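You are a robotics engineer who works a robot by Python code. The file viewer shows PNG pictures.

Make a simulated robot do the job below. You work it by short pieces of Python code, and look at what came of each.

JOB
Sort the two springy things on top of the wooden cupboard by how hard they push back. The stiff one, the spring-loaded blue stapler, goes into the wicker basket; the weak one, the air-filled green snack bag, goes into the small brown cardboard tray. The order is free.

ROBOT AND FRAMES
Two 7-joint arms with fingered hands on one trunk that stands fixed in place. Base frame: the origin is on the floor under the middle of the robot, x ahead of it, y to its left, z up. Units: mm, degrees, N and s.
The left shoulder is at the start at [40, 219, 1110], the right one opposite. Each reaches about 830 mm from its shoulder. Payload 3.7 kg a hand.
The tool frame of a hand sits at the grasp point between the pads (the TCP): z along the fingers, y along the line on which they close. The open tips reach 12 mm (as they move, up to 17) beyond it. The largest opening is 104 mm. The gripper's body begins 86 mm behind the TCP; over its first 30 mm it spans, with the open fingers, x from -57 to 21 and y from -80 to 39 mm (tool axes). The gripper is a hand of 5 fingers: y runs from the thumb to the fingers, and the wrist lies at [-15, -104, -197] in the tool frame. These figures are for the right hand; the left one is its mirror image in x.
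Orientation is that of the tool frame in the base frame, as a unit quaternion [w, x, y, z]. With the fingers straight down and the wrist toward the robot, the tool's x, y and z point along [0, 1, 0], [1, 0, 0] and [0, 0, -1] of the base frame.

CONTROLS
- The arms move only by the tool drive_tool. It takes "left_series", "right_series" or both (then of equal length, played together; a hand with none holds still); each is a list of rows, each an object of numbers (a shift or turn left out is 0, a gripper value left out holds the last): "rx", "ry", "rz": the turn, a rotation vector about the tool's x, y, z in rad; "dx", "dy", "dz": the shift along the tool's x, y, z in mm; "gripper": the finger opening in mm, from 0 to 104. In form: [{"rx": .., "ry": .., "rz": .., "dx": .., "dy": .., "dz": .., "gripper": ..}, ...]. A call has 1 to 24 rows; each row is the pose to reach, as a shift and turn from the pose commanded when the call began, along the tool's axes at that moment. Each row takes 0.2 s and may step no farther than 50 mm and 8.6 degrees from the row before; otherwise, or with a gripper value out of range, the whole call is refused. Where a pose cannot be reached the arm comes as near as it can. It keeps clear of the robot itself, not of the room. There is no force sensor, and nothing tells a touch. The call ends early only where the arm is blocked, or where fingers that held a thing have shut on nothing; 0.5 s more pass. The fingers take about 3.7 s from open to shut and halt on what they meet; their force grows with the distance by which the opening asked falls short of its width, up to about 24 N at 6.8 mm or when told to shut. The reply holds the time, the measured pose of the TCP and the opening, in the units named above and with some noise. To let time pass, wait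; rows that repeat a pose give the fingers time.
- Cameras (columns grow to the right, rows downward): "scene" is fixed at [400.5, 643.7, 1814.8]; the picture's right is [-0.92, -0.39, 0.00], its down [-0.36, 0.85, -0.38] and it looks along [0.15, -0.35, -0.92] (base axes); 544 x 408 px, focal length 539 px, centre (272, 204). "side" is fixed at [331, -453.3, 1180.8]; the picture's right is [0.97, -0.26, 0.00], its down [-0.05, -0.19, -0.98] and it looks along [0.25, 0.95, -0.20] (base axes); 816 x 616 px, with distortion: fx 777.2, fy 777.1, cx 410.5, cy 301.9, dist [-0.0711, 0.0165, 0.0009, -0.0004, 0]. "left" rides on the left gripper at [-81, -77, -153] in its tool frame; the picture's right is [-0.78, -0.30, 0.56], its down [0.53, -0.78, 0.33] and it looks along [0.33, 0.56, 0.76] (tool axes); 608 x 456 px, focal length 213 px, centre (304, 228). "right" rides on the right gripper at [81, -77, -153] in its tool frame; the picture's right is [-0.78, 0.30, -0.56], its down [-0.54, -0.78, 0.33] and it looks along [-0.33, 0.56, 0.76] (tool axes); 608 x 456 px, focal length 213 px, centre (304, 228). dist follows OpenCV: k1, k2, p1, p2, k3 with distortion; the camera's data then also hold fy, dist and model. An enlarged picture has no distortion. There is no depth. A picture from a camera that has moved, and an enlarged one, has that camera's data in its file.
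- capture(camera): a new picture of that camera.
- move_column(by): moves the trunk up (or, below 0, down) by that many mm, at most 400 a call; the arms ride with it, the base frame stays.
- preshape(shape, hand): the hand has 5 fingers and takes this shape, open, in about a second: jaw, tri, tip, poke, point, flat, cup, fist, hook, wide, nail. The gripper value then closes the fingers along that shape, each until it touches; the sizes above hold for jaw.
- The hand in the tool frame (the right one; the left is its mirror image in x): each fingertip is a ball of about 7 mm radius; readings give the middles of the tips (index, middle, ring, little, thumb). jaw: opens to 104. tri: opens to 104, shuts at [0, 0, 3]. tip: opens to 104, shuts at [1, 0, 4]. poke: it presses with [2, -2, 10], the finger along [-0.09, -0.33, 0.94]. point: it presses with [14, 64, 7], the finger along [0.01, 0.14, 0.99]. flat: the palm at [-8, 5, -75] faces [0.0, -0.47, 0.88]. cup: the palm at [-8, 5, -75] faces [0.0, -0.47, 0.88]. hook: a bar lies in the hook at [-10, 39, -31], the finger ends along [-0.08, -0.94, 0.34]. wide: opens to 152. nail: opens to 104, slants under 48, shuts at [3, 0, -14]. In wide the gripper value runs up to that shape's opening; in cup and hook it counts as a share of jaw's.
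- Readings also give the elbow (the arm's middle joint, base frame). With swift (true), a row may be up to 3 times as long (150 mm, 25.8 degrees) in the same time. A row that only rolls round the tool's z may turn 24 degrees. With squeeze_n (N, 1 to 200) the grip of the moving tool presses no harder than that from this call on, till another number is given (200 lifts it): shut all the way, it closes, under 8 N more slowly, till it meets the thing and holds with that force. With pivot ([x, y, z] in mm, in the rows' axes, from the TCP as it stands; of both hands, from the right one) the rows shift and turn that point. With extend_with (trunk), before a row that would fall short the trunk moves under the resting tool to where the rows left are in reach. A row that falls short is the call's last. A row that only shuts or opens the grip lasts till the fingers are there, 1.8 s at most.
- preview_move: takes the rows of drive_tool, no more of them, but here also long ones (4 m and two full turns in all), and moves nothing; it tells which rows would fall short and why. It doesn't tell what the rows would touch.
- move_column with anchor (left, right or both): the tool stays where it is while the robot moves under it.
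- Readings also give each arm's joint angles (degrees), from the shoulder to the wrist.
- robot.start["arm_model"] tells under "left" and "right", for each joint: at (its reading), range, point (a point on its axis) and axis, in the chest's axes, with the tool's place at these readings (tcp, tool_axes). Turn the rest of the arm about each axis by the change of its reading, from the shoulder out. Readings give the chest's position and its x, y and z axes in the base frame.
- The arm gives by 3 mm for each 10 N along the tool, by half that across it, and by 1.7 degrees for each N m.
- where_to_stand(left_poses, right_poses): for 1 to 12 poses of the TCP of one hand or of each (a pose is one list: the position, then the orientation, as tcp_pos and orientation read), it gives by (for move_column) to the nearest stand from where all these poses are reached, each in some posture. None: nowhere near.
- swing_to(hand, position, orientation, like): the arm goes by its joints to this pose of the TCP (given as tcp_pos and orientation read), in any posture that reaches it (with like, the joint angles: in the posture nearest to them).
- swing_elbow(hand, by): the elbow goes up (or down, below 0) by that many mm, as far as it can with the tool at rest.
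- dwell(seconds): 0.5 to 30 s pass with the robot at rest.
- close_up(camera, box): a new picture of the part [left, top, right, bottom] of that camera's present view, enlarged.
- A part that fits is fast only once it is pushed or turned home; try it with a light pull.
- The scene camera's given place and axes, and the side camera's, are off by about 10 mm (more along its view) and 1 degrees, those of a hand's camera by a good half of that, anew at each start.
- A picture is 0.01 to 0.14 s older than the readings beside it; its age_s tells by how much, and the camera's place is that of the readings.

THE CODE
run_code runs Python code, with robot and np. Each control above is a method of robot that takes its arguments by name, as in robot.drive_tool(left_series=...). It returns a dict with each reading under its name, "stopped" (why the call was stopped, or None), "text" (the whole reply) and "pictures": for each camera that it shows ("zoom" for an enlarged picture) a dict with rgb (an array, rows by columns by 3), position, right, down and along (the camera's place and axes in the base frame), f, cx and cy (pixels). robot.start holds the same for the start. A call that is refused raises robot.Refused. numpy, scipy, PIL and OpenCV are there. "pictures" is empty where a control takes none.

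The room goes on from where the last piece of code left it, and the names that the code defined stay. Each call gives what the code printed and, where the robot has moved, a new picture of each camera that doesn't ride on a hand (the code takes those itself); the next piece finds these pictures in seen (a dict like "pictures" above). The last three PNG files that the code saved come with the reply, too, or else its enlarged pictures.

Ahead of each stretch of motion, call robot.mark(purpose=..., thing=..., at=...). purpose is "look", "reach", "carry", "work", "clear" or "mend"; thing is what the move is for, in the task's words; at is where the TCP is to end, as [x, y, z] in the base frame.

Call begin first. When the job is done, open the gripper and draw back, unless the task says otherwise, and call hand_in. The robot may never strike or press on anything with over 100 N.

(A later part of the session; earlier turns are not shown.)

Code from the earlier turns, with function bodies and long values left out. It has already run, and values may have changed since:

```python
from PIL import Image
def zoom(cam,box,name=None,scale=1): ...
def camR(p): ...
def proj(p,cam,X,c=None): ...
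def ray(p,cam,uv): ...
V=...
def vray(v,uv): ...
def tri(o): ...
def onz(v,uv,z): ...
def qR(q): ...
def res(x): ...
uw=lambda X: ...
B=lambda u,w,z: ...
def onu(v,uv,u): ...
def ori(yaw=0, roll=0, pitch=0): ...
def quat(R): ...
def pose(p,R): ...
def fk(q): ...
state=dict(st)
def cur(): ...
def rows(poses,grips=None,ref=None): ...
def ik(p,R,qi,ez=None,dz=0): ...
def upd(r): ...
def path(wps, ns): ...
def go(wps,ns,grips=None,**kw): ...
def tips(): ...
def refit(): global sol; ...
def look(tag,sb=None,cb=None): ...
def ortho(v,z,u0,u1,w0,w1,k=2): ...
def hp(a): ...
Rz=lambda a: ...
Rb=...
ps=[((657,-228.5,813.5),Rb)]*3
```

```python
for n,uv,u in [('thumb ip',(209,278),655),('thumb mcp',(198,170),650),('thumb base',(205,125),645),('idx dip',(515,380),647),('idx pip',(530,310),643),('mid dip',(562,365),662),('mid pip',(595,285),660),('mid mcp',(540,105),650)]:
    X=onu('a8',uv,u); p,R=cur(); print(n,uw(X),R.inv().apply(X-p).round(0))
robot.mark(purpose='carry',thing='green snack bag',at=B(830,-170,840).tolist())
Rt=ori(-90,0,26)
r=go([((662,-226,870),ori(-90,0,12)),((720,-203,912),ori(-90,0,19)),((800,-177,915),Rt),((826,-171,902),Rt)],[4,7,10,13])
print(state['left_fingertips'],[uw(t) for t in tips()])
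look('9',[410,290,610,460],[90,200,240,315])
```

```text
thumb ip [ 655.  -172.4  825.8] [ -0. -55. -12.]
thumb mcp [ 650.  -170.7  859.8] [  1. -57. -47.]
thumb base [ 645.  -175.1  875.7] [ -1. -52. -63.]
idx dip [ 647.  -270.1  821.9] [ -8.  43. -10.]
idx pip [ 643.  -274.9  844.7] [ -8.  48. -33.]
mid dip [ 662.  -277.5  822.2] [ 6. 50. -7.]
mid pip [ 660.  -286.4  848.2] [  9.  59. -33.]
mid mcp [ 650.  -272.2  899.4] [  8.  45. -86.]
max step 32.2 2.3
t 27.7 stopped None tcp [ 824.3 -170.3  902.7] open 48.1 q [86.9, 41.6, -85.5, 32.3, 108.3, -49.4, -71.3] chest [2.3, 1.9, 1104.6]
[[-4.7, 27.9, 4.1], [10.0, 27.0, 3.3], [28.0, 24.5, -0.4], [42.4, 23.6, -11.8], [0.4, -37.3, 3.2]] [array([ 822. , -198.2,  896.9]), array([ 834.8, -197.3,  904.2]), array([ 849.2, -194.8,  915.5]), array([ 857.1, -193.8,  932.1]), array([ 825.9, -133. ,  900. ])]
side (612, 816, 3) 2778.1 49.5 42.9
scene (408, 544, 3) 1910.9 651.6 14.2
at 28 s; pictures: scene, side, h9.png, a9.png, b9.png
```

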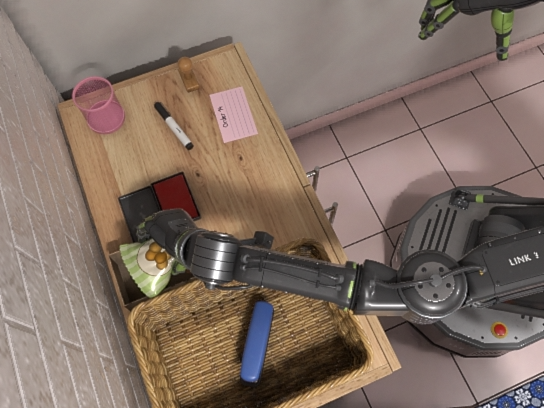

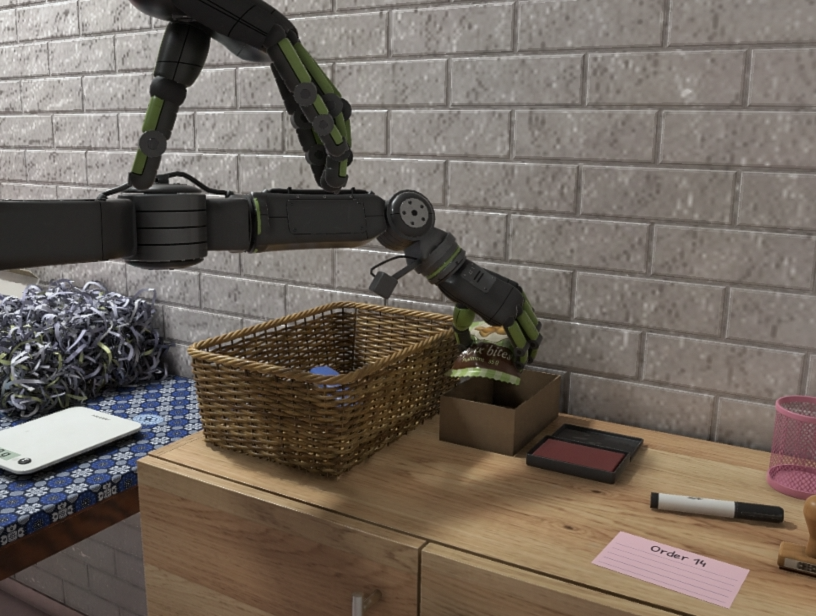

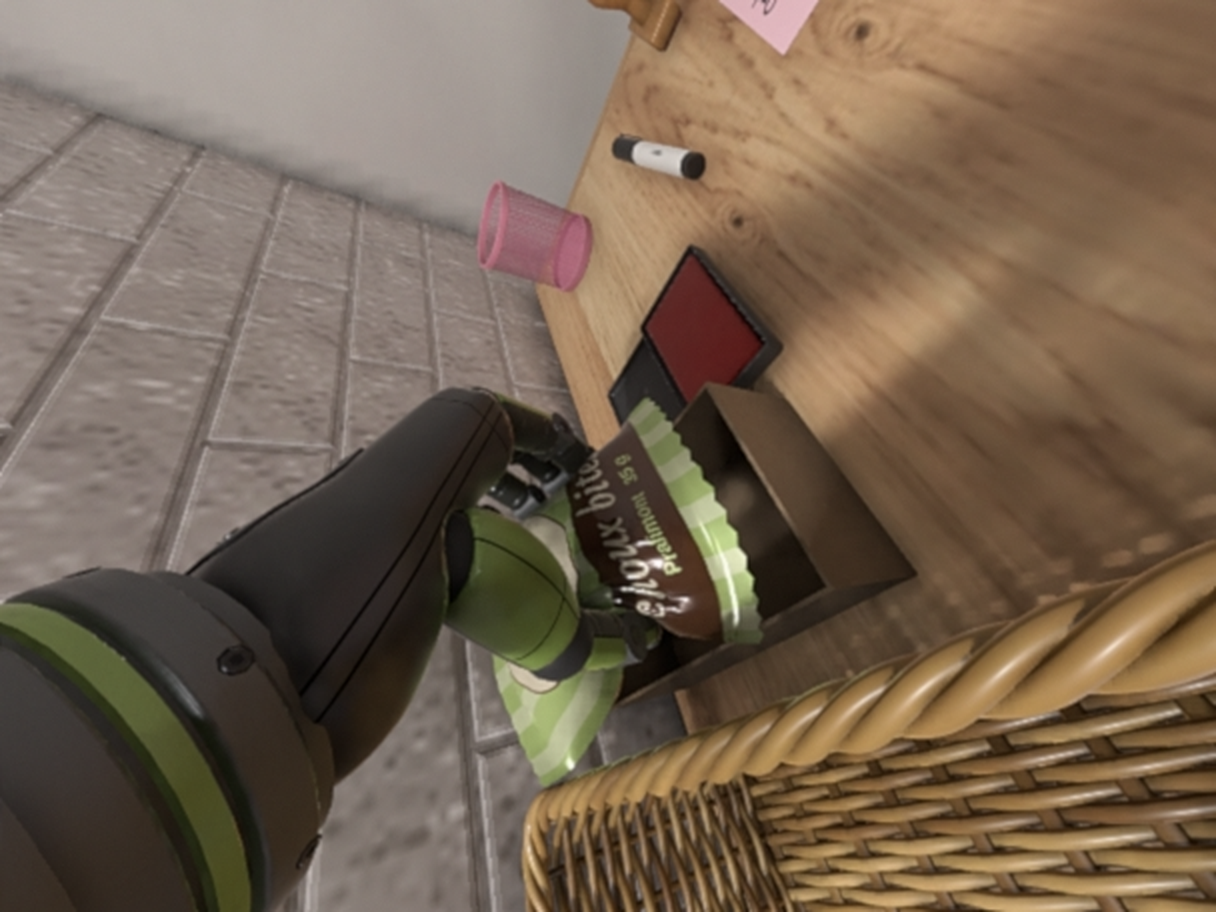

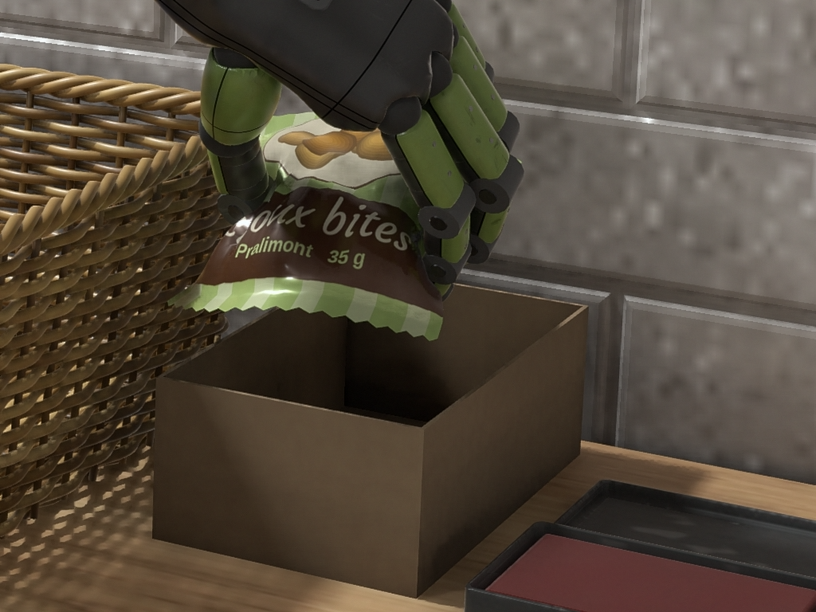

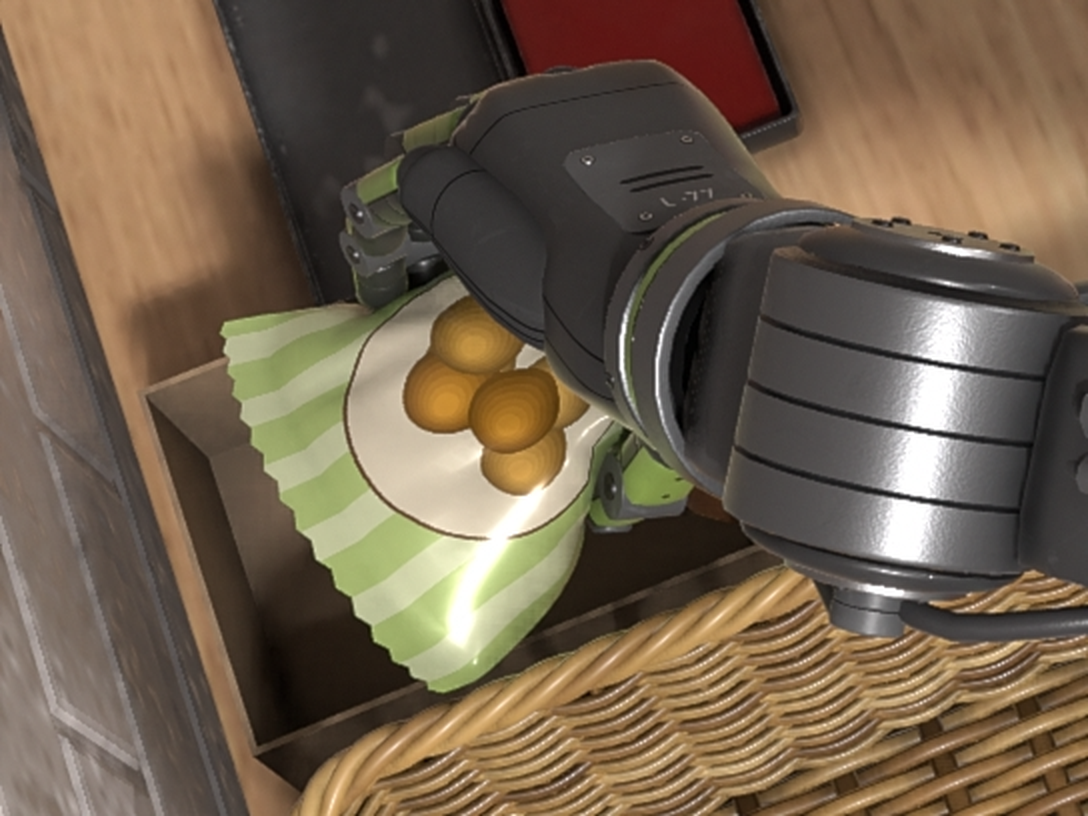

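```python
p,R=cur(); C={}
for n,o in dict(NR=dict(a9=(438,340),h9=(646,397)),NL=dict(a9=(166,301),h9=(761,642)),FL=dict(b9=(440,692),h9=(545,786))).items():
    X,r_=tri(o); C[n]=R.inv().apply(X-p); print(n,uw(X),r_,C[n].round(1))
for z in (910,920,930): print('FR',uw(onz('b9',(220,323),z)))
for n,o in dict(tNR=dict(a9=(424,428),h9=(708,382)),tNL=dict(a9=(157,375),h9=(828,588)),tFR=dict(a9=(587,305),b9=(145,392))).items():
    X,r_=tri(o); print(n,uw(X),r_)
print('tFL',uw(onz('b9',(256,754),861.3)))
X,r_=tri(dict(b9=(650,515),a9=(212,185))); print('thumb outer',uw(X),r_)
for uv in [(400,717),(600,635),(770,568)]: print('rim outer',uw(onz('b9',uv,926)))
V['a10']=(zoom('side',[435,300,565,400],'a10.png'),'side',1)
V['r10']=(zoom('right',[70,0,230,130],'r10.png',2),'right',2)
```

```text
NR [ 779.2 -220.6  889.9] [np.float64(0.1), np.float64(0.1)] [-46.2  50.1  -8.7]
NL [ 785.6 -111.2  883.8] [np.float64(0.1), np.float64(0.1)] [-42.9 -59.3  -0.2]
FL [876.8 -94.2 931.4] [np.float64(0.2), np.float64(0.2)] [ 60.  -76.   -2.2]
FR [ 902.3 -211.2  910. ]
FR [ 900.6 -207.   920. ]
FR [ 898.9 -202.8  930. ]
tNR [ 765.3 -222.1  861.8] [np.float64(0.5), np.float64(0.5)]
tNL [ 765.9 -119.   862.5] [np.float64(0.7), np.float64(0.7)]
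tFR [ 934.3 -221.3  862. ] [np.float64(0.6), np.float64(0.6)]
tFL [ 934.7 -117.8  861.3]
thumb outer [ 816.4 -115.9  922.4] [np.float64(2.5), np.float64(2.5)]
rim outer [888.1 -93.6 926. ]
rim outer [838.  -93.8 926. ]
rim outer [795.1 -93.4 926. ]
side (612, 816, 3) 4738.1 -139.6 11.8
right (456, 608, 3) 746.6 844.2 799.8
at 28 s; pictures: a10.png, r10.png
```

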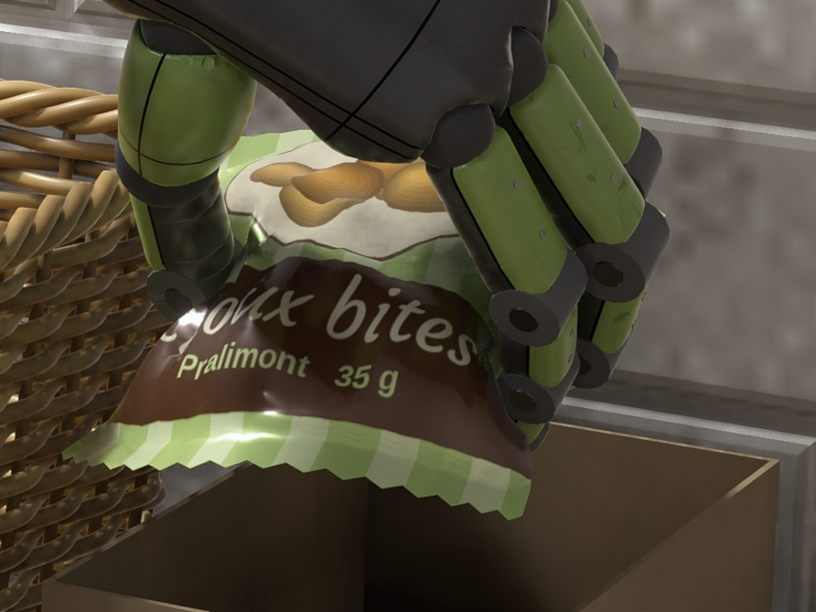

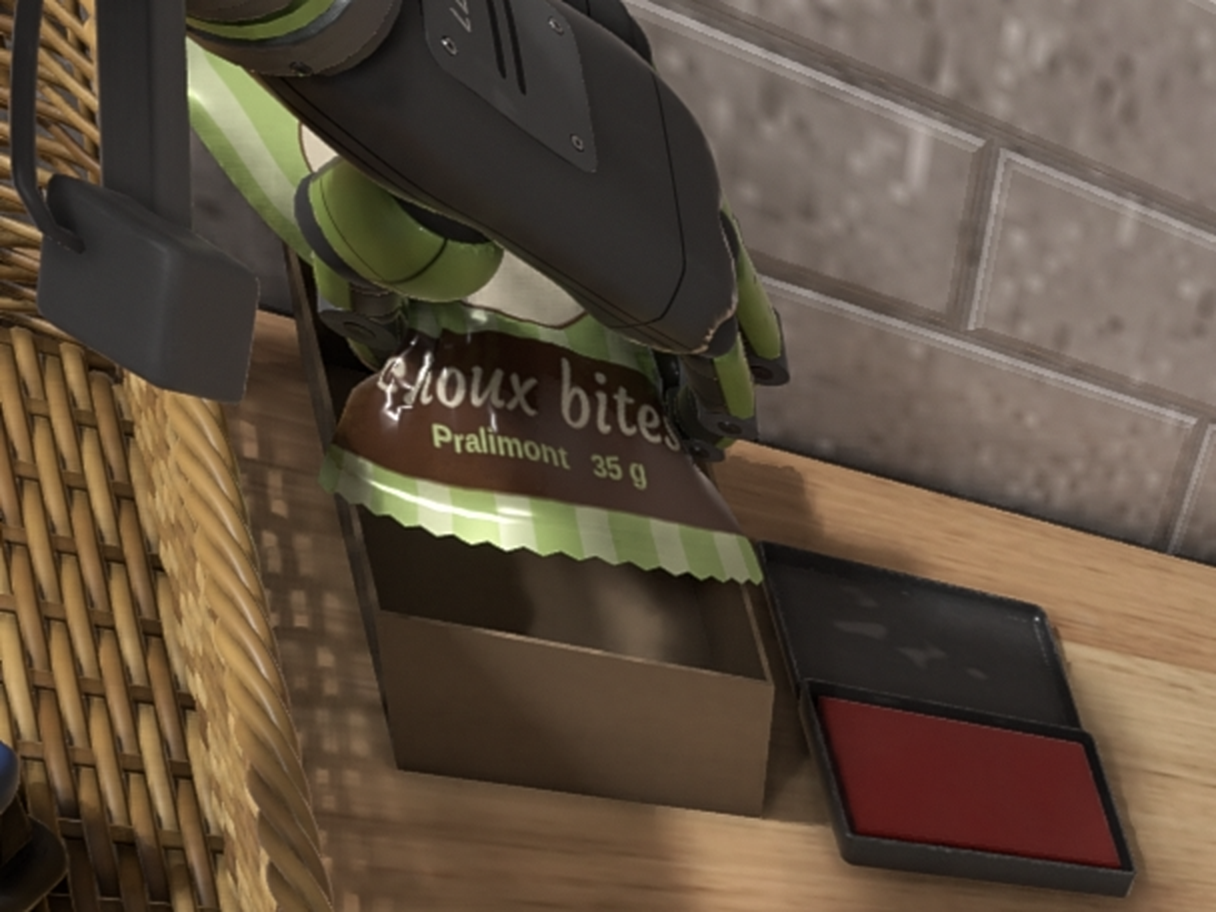

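```python
Rt=ori(-90,0,28)
robot.mark(purpose='carry',thing='green snack bag',at=B(831,-183,876).tolist())
print(robot.preview_move(left_series=rows([((831,-183,876),Rt)]))['text'])
r=go([((829,-181,892),ori(-90,0,27.5)),((831,-183,876),Rt)],[2,5])
print(state['left_fingertips'],[uw(t) for t in tips()])
look('11',[425,315,575,460],[90,200,240,315])
```

```text
every row is in reach
left fingertips at the last pose, as now bent (base frame): [[736.0, 437.0, 870.0], [745.0, 447.0, 877.0], [753.0, 459.0, 889.0], [758.0, 465.0, 907.0], [692.0, 486.0, 874.0]]
max step 9.1 0.5
t 29.7 stopped None tcp [ 832.  -184.1  875.4] open 48.1 q [83.6, 36.7, -82.7, 24.6, 109.4, -47.1, -77.1] chest [2.5, 1.9, 1104.6]
[[-4.7, 27.9, 4.1], [10.0, 27.0, 3.3], [28.0, 24.5, -0.4], [42.4, 23.6, -11.8], [0.4, -37.3, 3.2]] [array([ 829.8, -212.1,  869.8]), array([ 842.4, -211.1,  877.3]), array([ 856.6, -208.5,  889. ]), array([ 864. , -207.5,  905.8]), array([ 833.8, -146.8,  872.5])]
side (612, 816, 3) 3260.5 30.3 -55.2
scene (408, 544, 3) 1910.9 651.6 14.2
at 30 s; pictures: scene, side, h11.png, a11.png, b11.png
```

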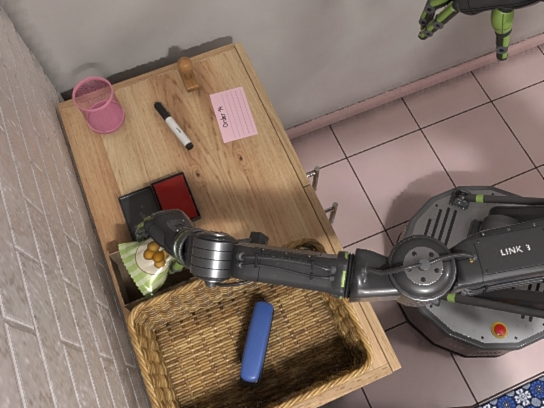

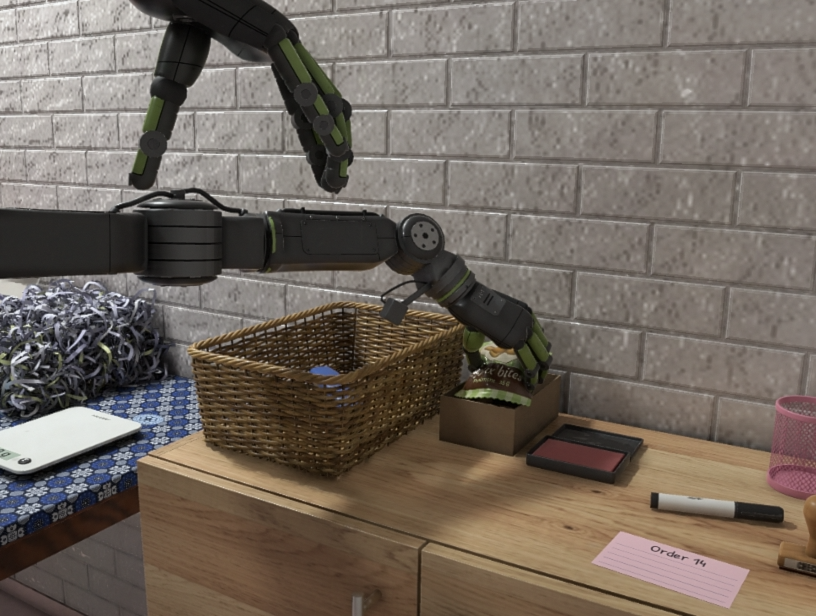

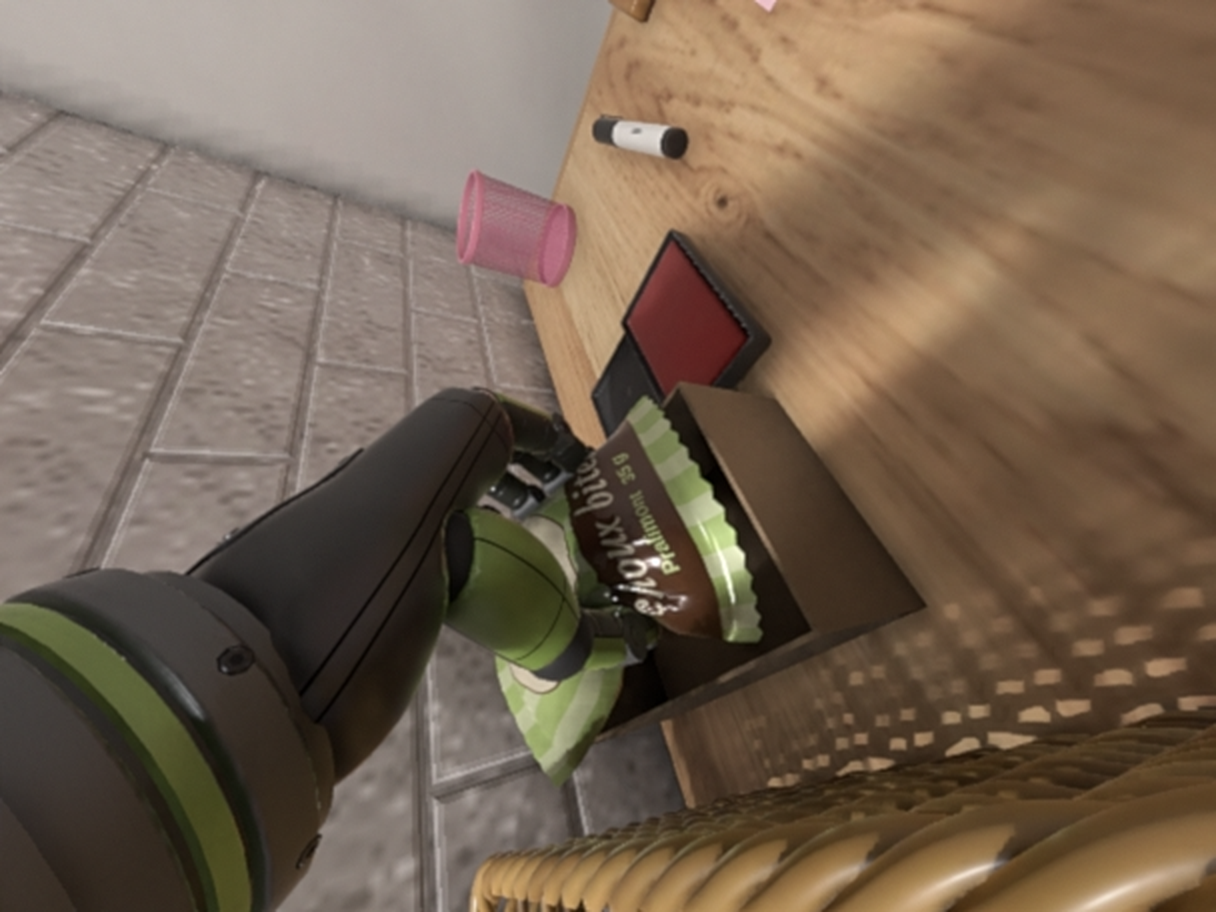

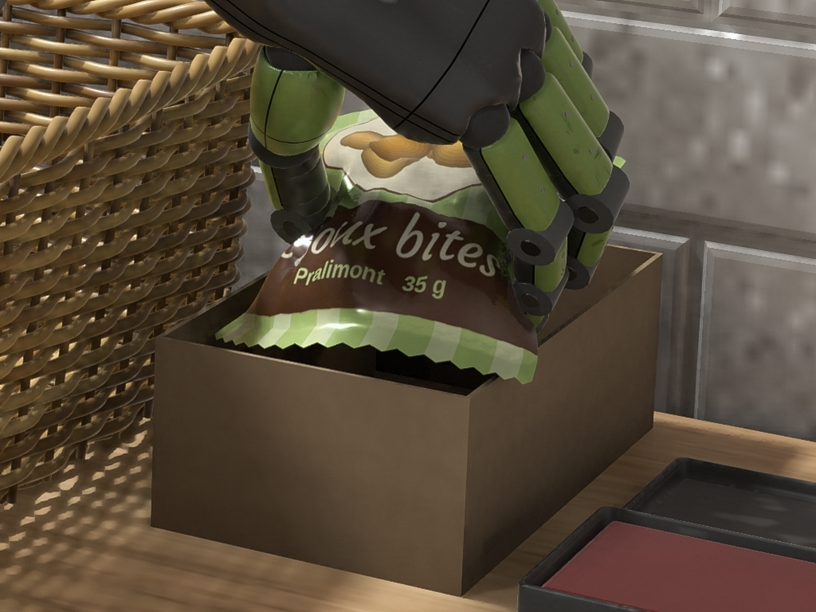

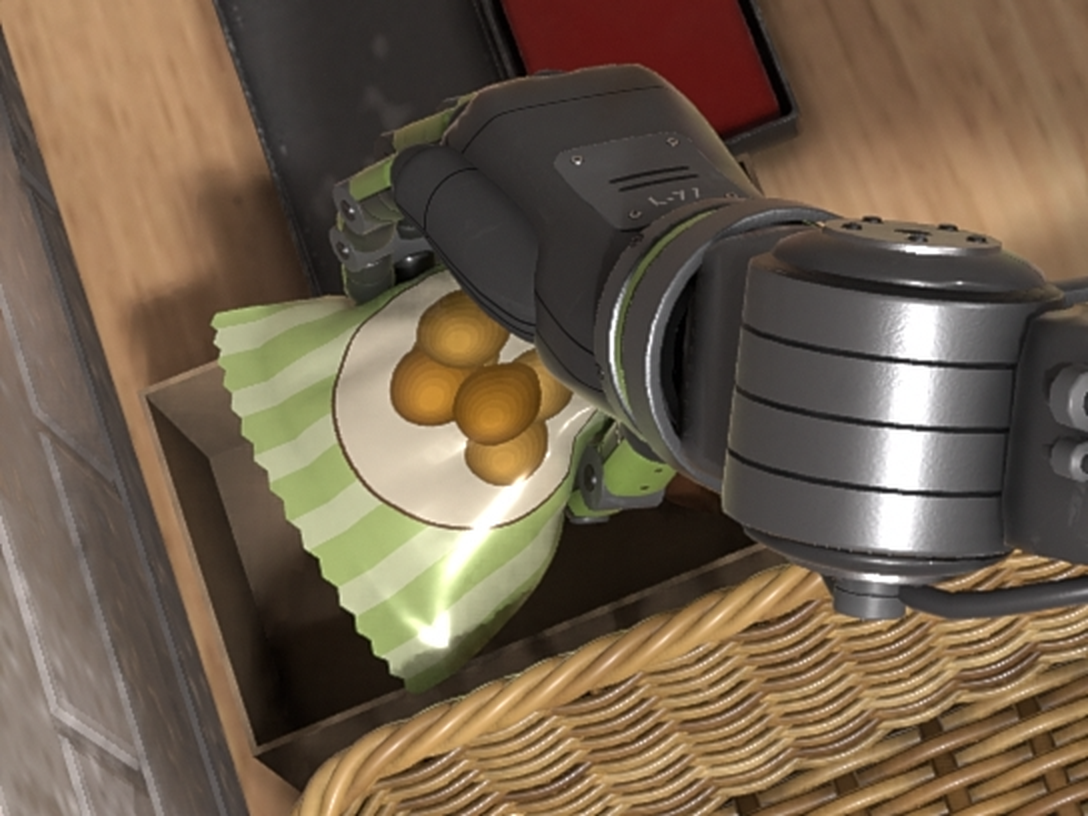

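```python
robot.mark(purpose='clear',thing='green snack bag',at=B(831,-184,877).tolist())
r=upd(robot.drive_tool(left_series=rows([((831.5,-184,876),Rt)]*4,[60,67,74,80])))
print(state['left_fingertips'],[uw(t) for t in tips()])
look('12',[425,315,575,460],[90,200,240,315])
```

```text
t 31.6 stopped None tcp [ 832.3 -183.8  876.3] open 77.2 q [83.8, 36.7, -83.0, 24.8, 109.0, -47.2, -76.7] chest [2.4, 1.8, 1104.6]
[[-6.4, 46.8, 4.1], [11.1, 47.0, 4.6], [27.6, 47.4, -0.6], [42.1, 47.6, -14.9], [0.4, -48.0, 3.1]] [array([ 828.5, -230.6,  869.5]), array([ 844.2, -230.9,  877.2]), array([ 856.4, -231.3,  889.5]), array([ 862.6, -231.6,  908.9]), array([ 834.1, -135.8,  874. ])]
side (612, 816, 3) 3260.5 30.3 -55.2
scene (408, 544, 3) 1910.9 651.6 14.2
at 32 s; pictures: scene, side, h12.png, a12.png, b12.png
```

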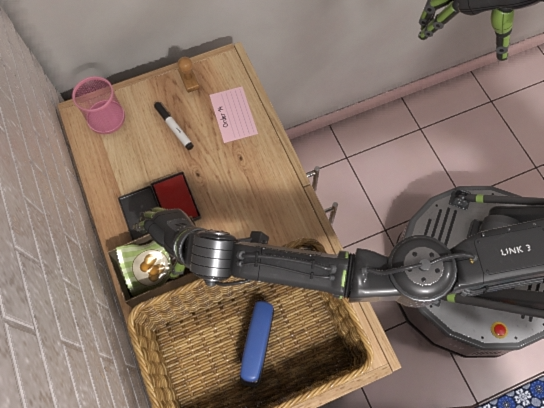

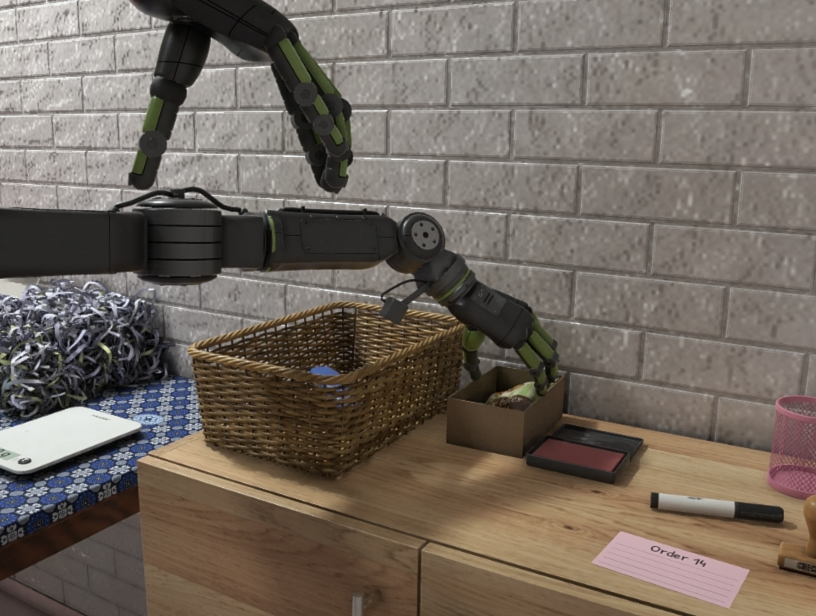

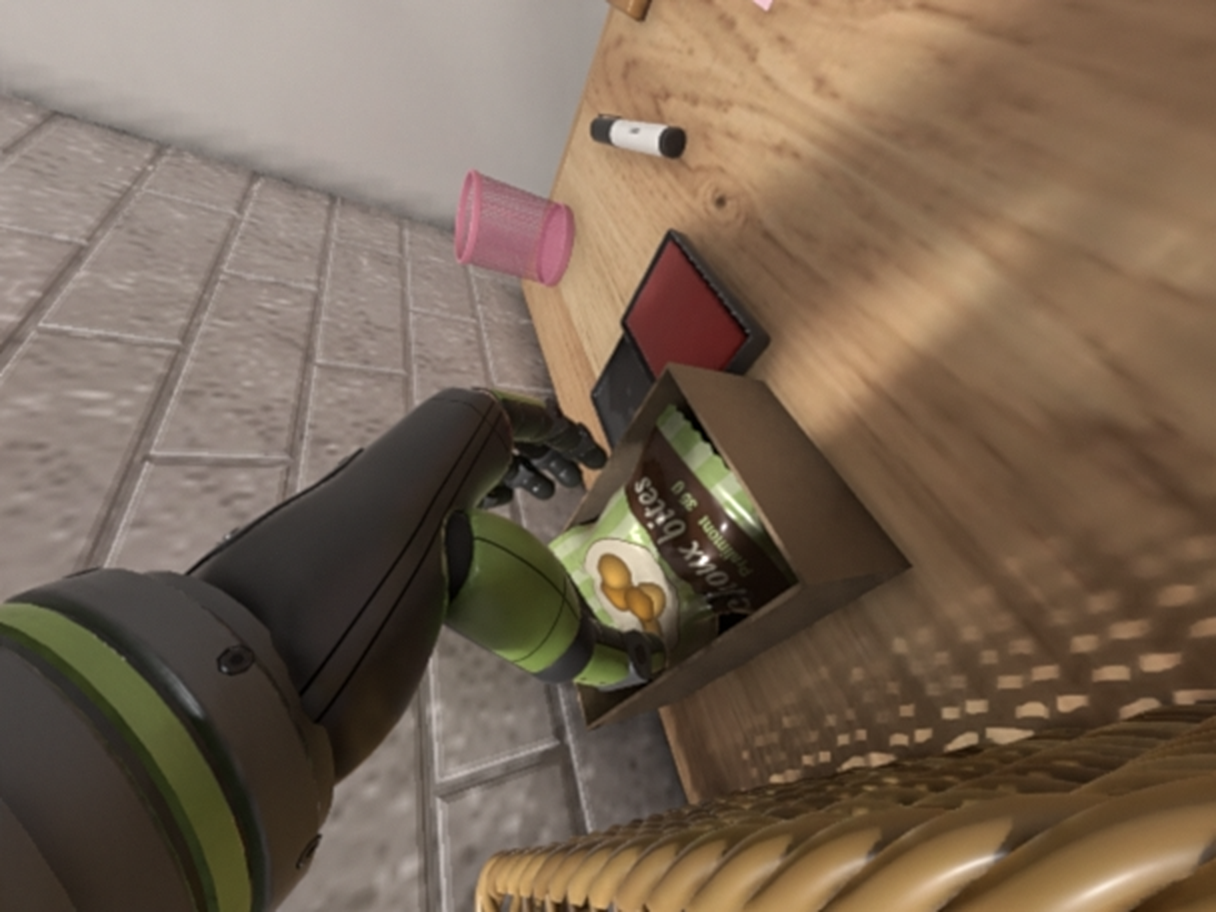

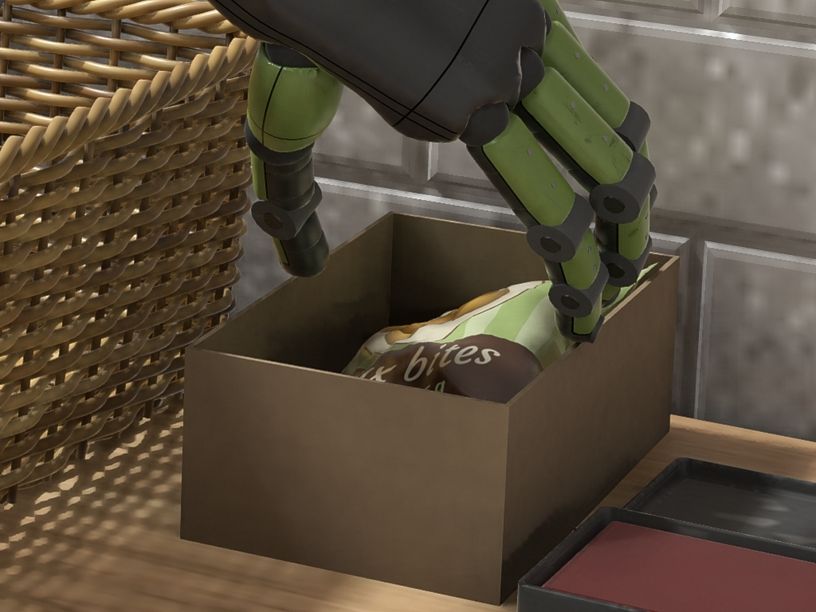

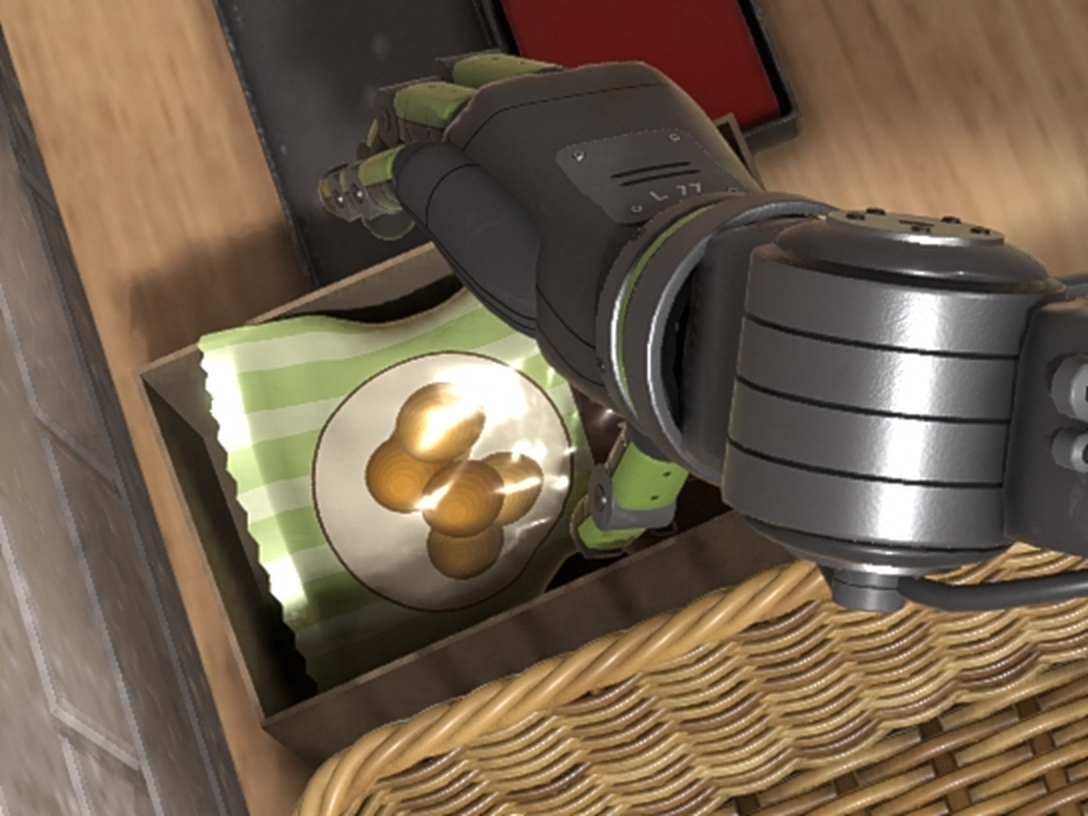

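```python
for n,o in dict(bun=dict(b12=(462,498),h12=(641,603)),FR=dict(b12=(199,338),a12=(657,263)),tFR=dict(b12=(138,373),a12=(680,256)),tNR=dict(a12=(509,405),h12=(669,363),b12=(732,114)),tFL=dict(a12=(393,212),b12=(264,722))).items():
    X,r_=tri(o); print(n,uw(X),r_)
V['h13']=(zoom('left',[260,170,470,370],'h13.png',2),'left',2)
V['r13']=(zoom('right',[90,10,210,125],'r13.png',2),'right',2)
```

```text
bun [ 868.1 -167.3  843.6] [np.float64(0.2), np.float64(0.2)]
FR [ 915.8 -227.5  864.7] [np.float64(0.8), np.float64(0.8)]
tFR [ 934.8 -227.5  861.6] [np.float64(0.9), np.float64(0.9)]
tNR [ 765.5 -234.3  861.5] [np.float64(0.5), np.float64(0.7), np.float64(0.4)]
tFL [ 930.6 -125.   861.6] [np.float64(0.2), np.float64(0.2)]
left (456, 608, 3) 485.3 164.9 132.2
right (456, 608, 3) 844.0 914.6 864.4
at 32 s; pictures: h13.png, r13.png
```

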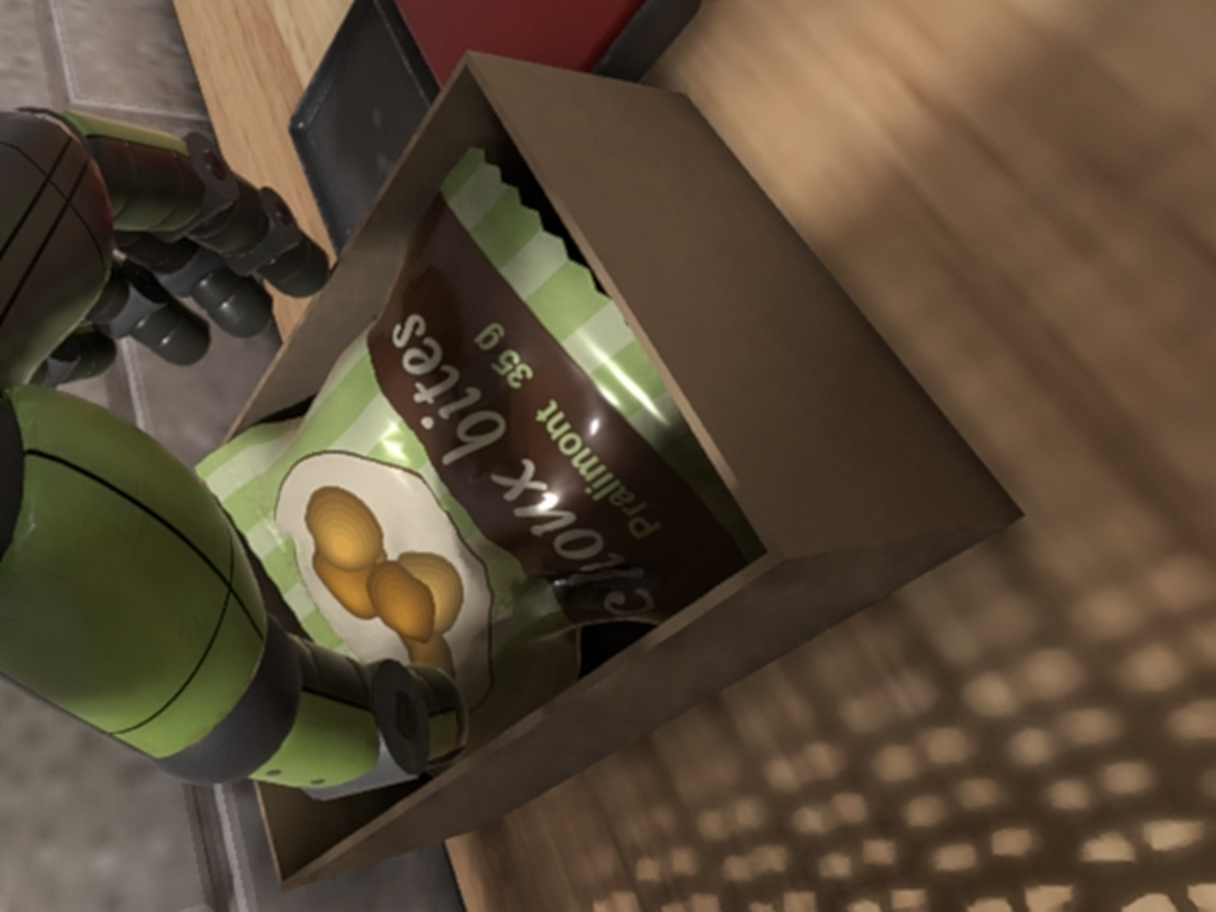

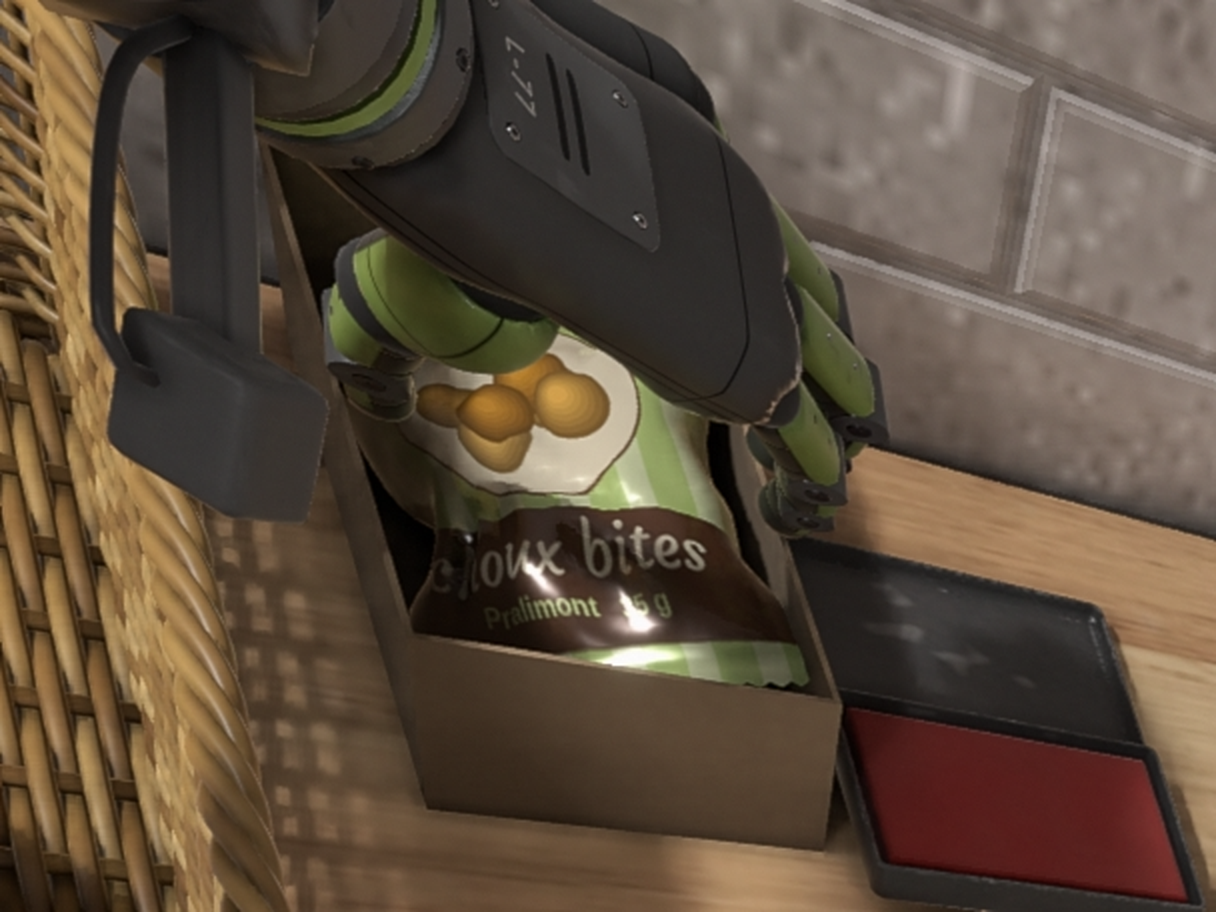

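```python
robot.mark(purpose='clear',thing='green snack bag',at=B(620,-180,1030).tolist())
r=go([((822,-184,915),Rt),((740,-182,985),ori(-88,0,20)),((620,-180,1030),ori(-85,0,10))],[2,5,9],104)
V['a14']=(zoom('side',[290,290,660,500],'a14.png'),'side',1)
V['b14']=(zoom('scene',[80,170,380,408],'b14.png',2),'scene',2)
V['b15']=(zoom('scene',[90,200,240,315],'b15.png',2),'scene',2)
```

```text
max step 42.1 2.7
t 34.1 stopped None tcp [ 617.4 -179.6 1029.8] open 98.5 q [108.8, 59.9, -94.2, 88.2, 97.9, -63.3, -14.8] chest [1.8, 1.8, 1104.6]
side (612, 816, 3) 1697.5 264.5 100.2
scene (408, 544, 3) 923.3 344.0 58.3
scene (408, 544, 3) 1910.9 651.6 14.2
at 34 s; pictures: scene, side, a14.png, b14.png, b15.png
```

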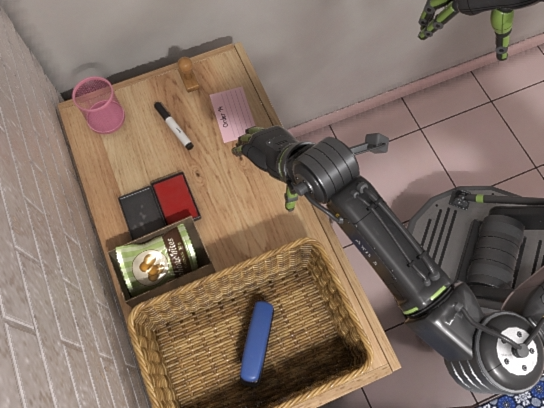

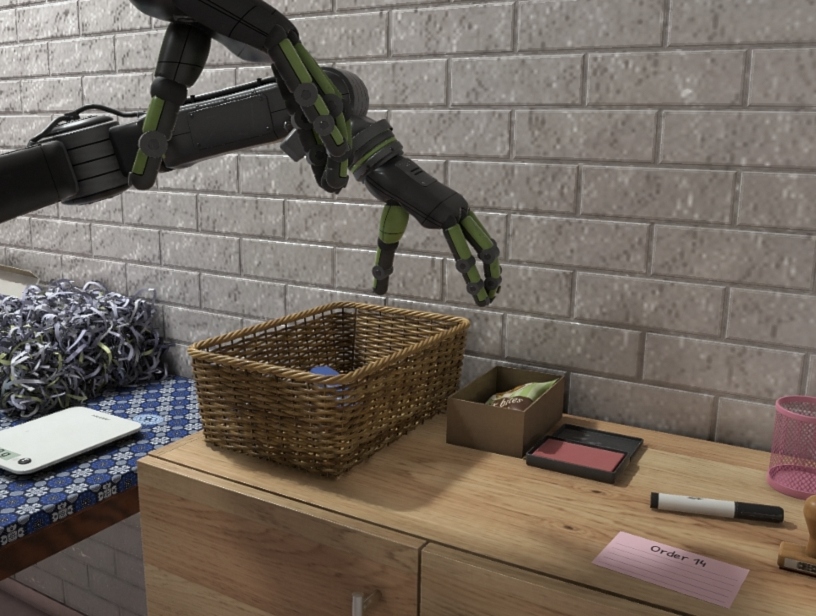

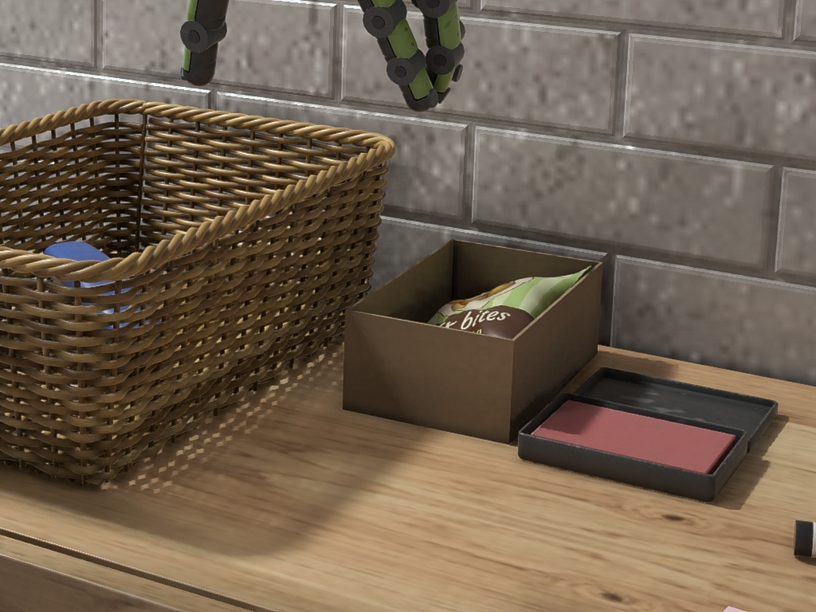

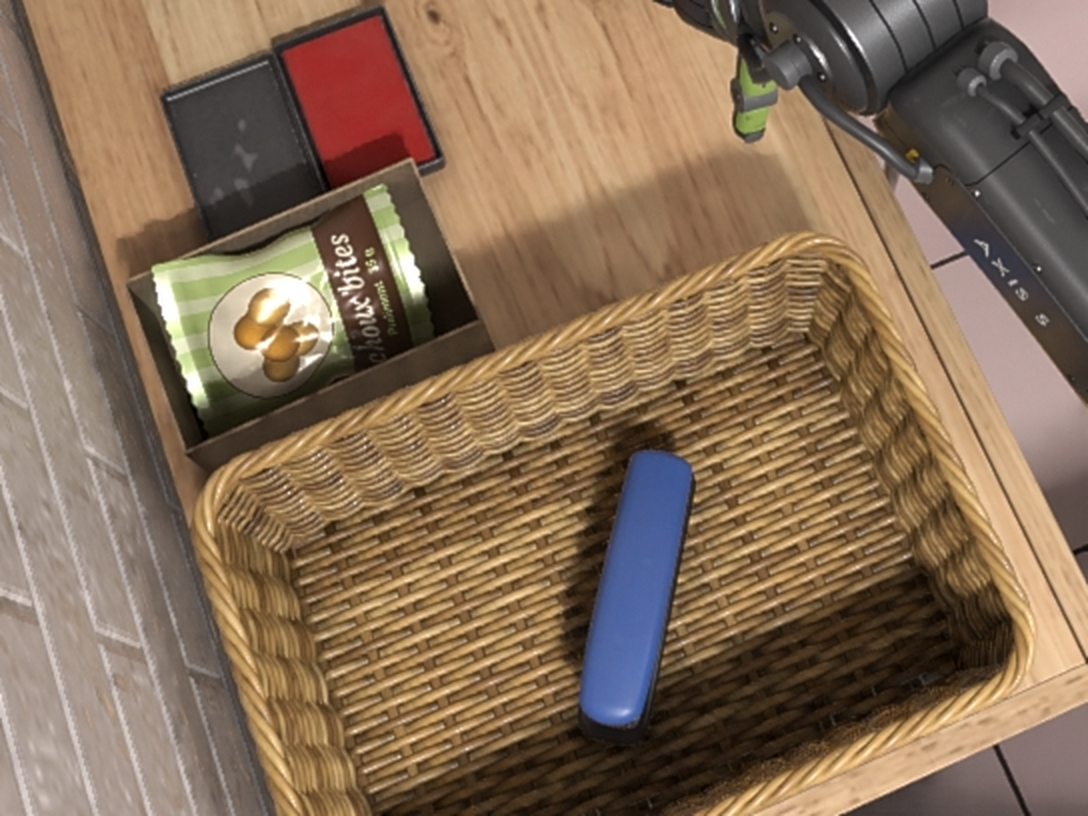

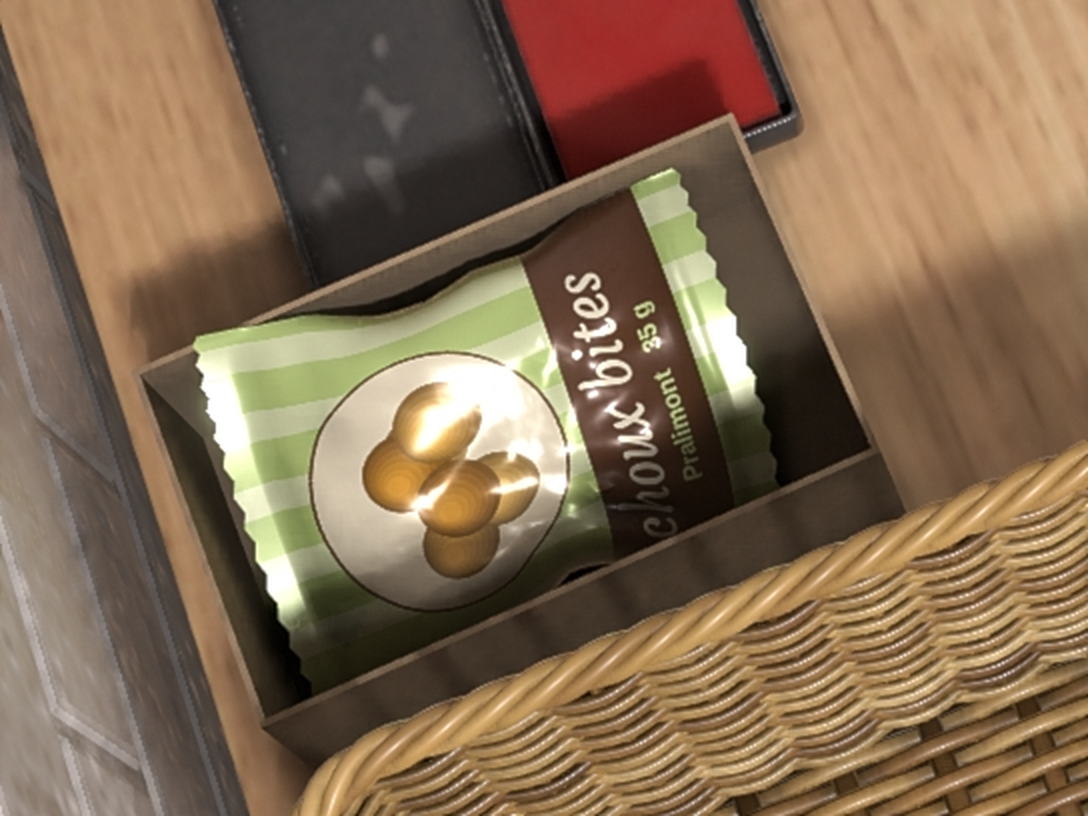

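Request:
hand_in()

```text
Handed in.
```

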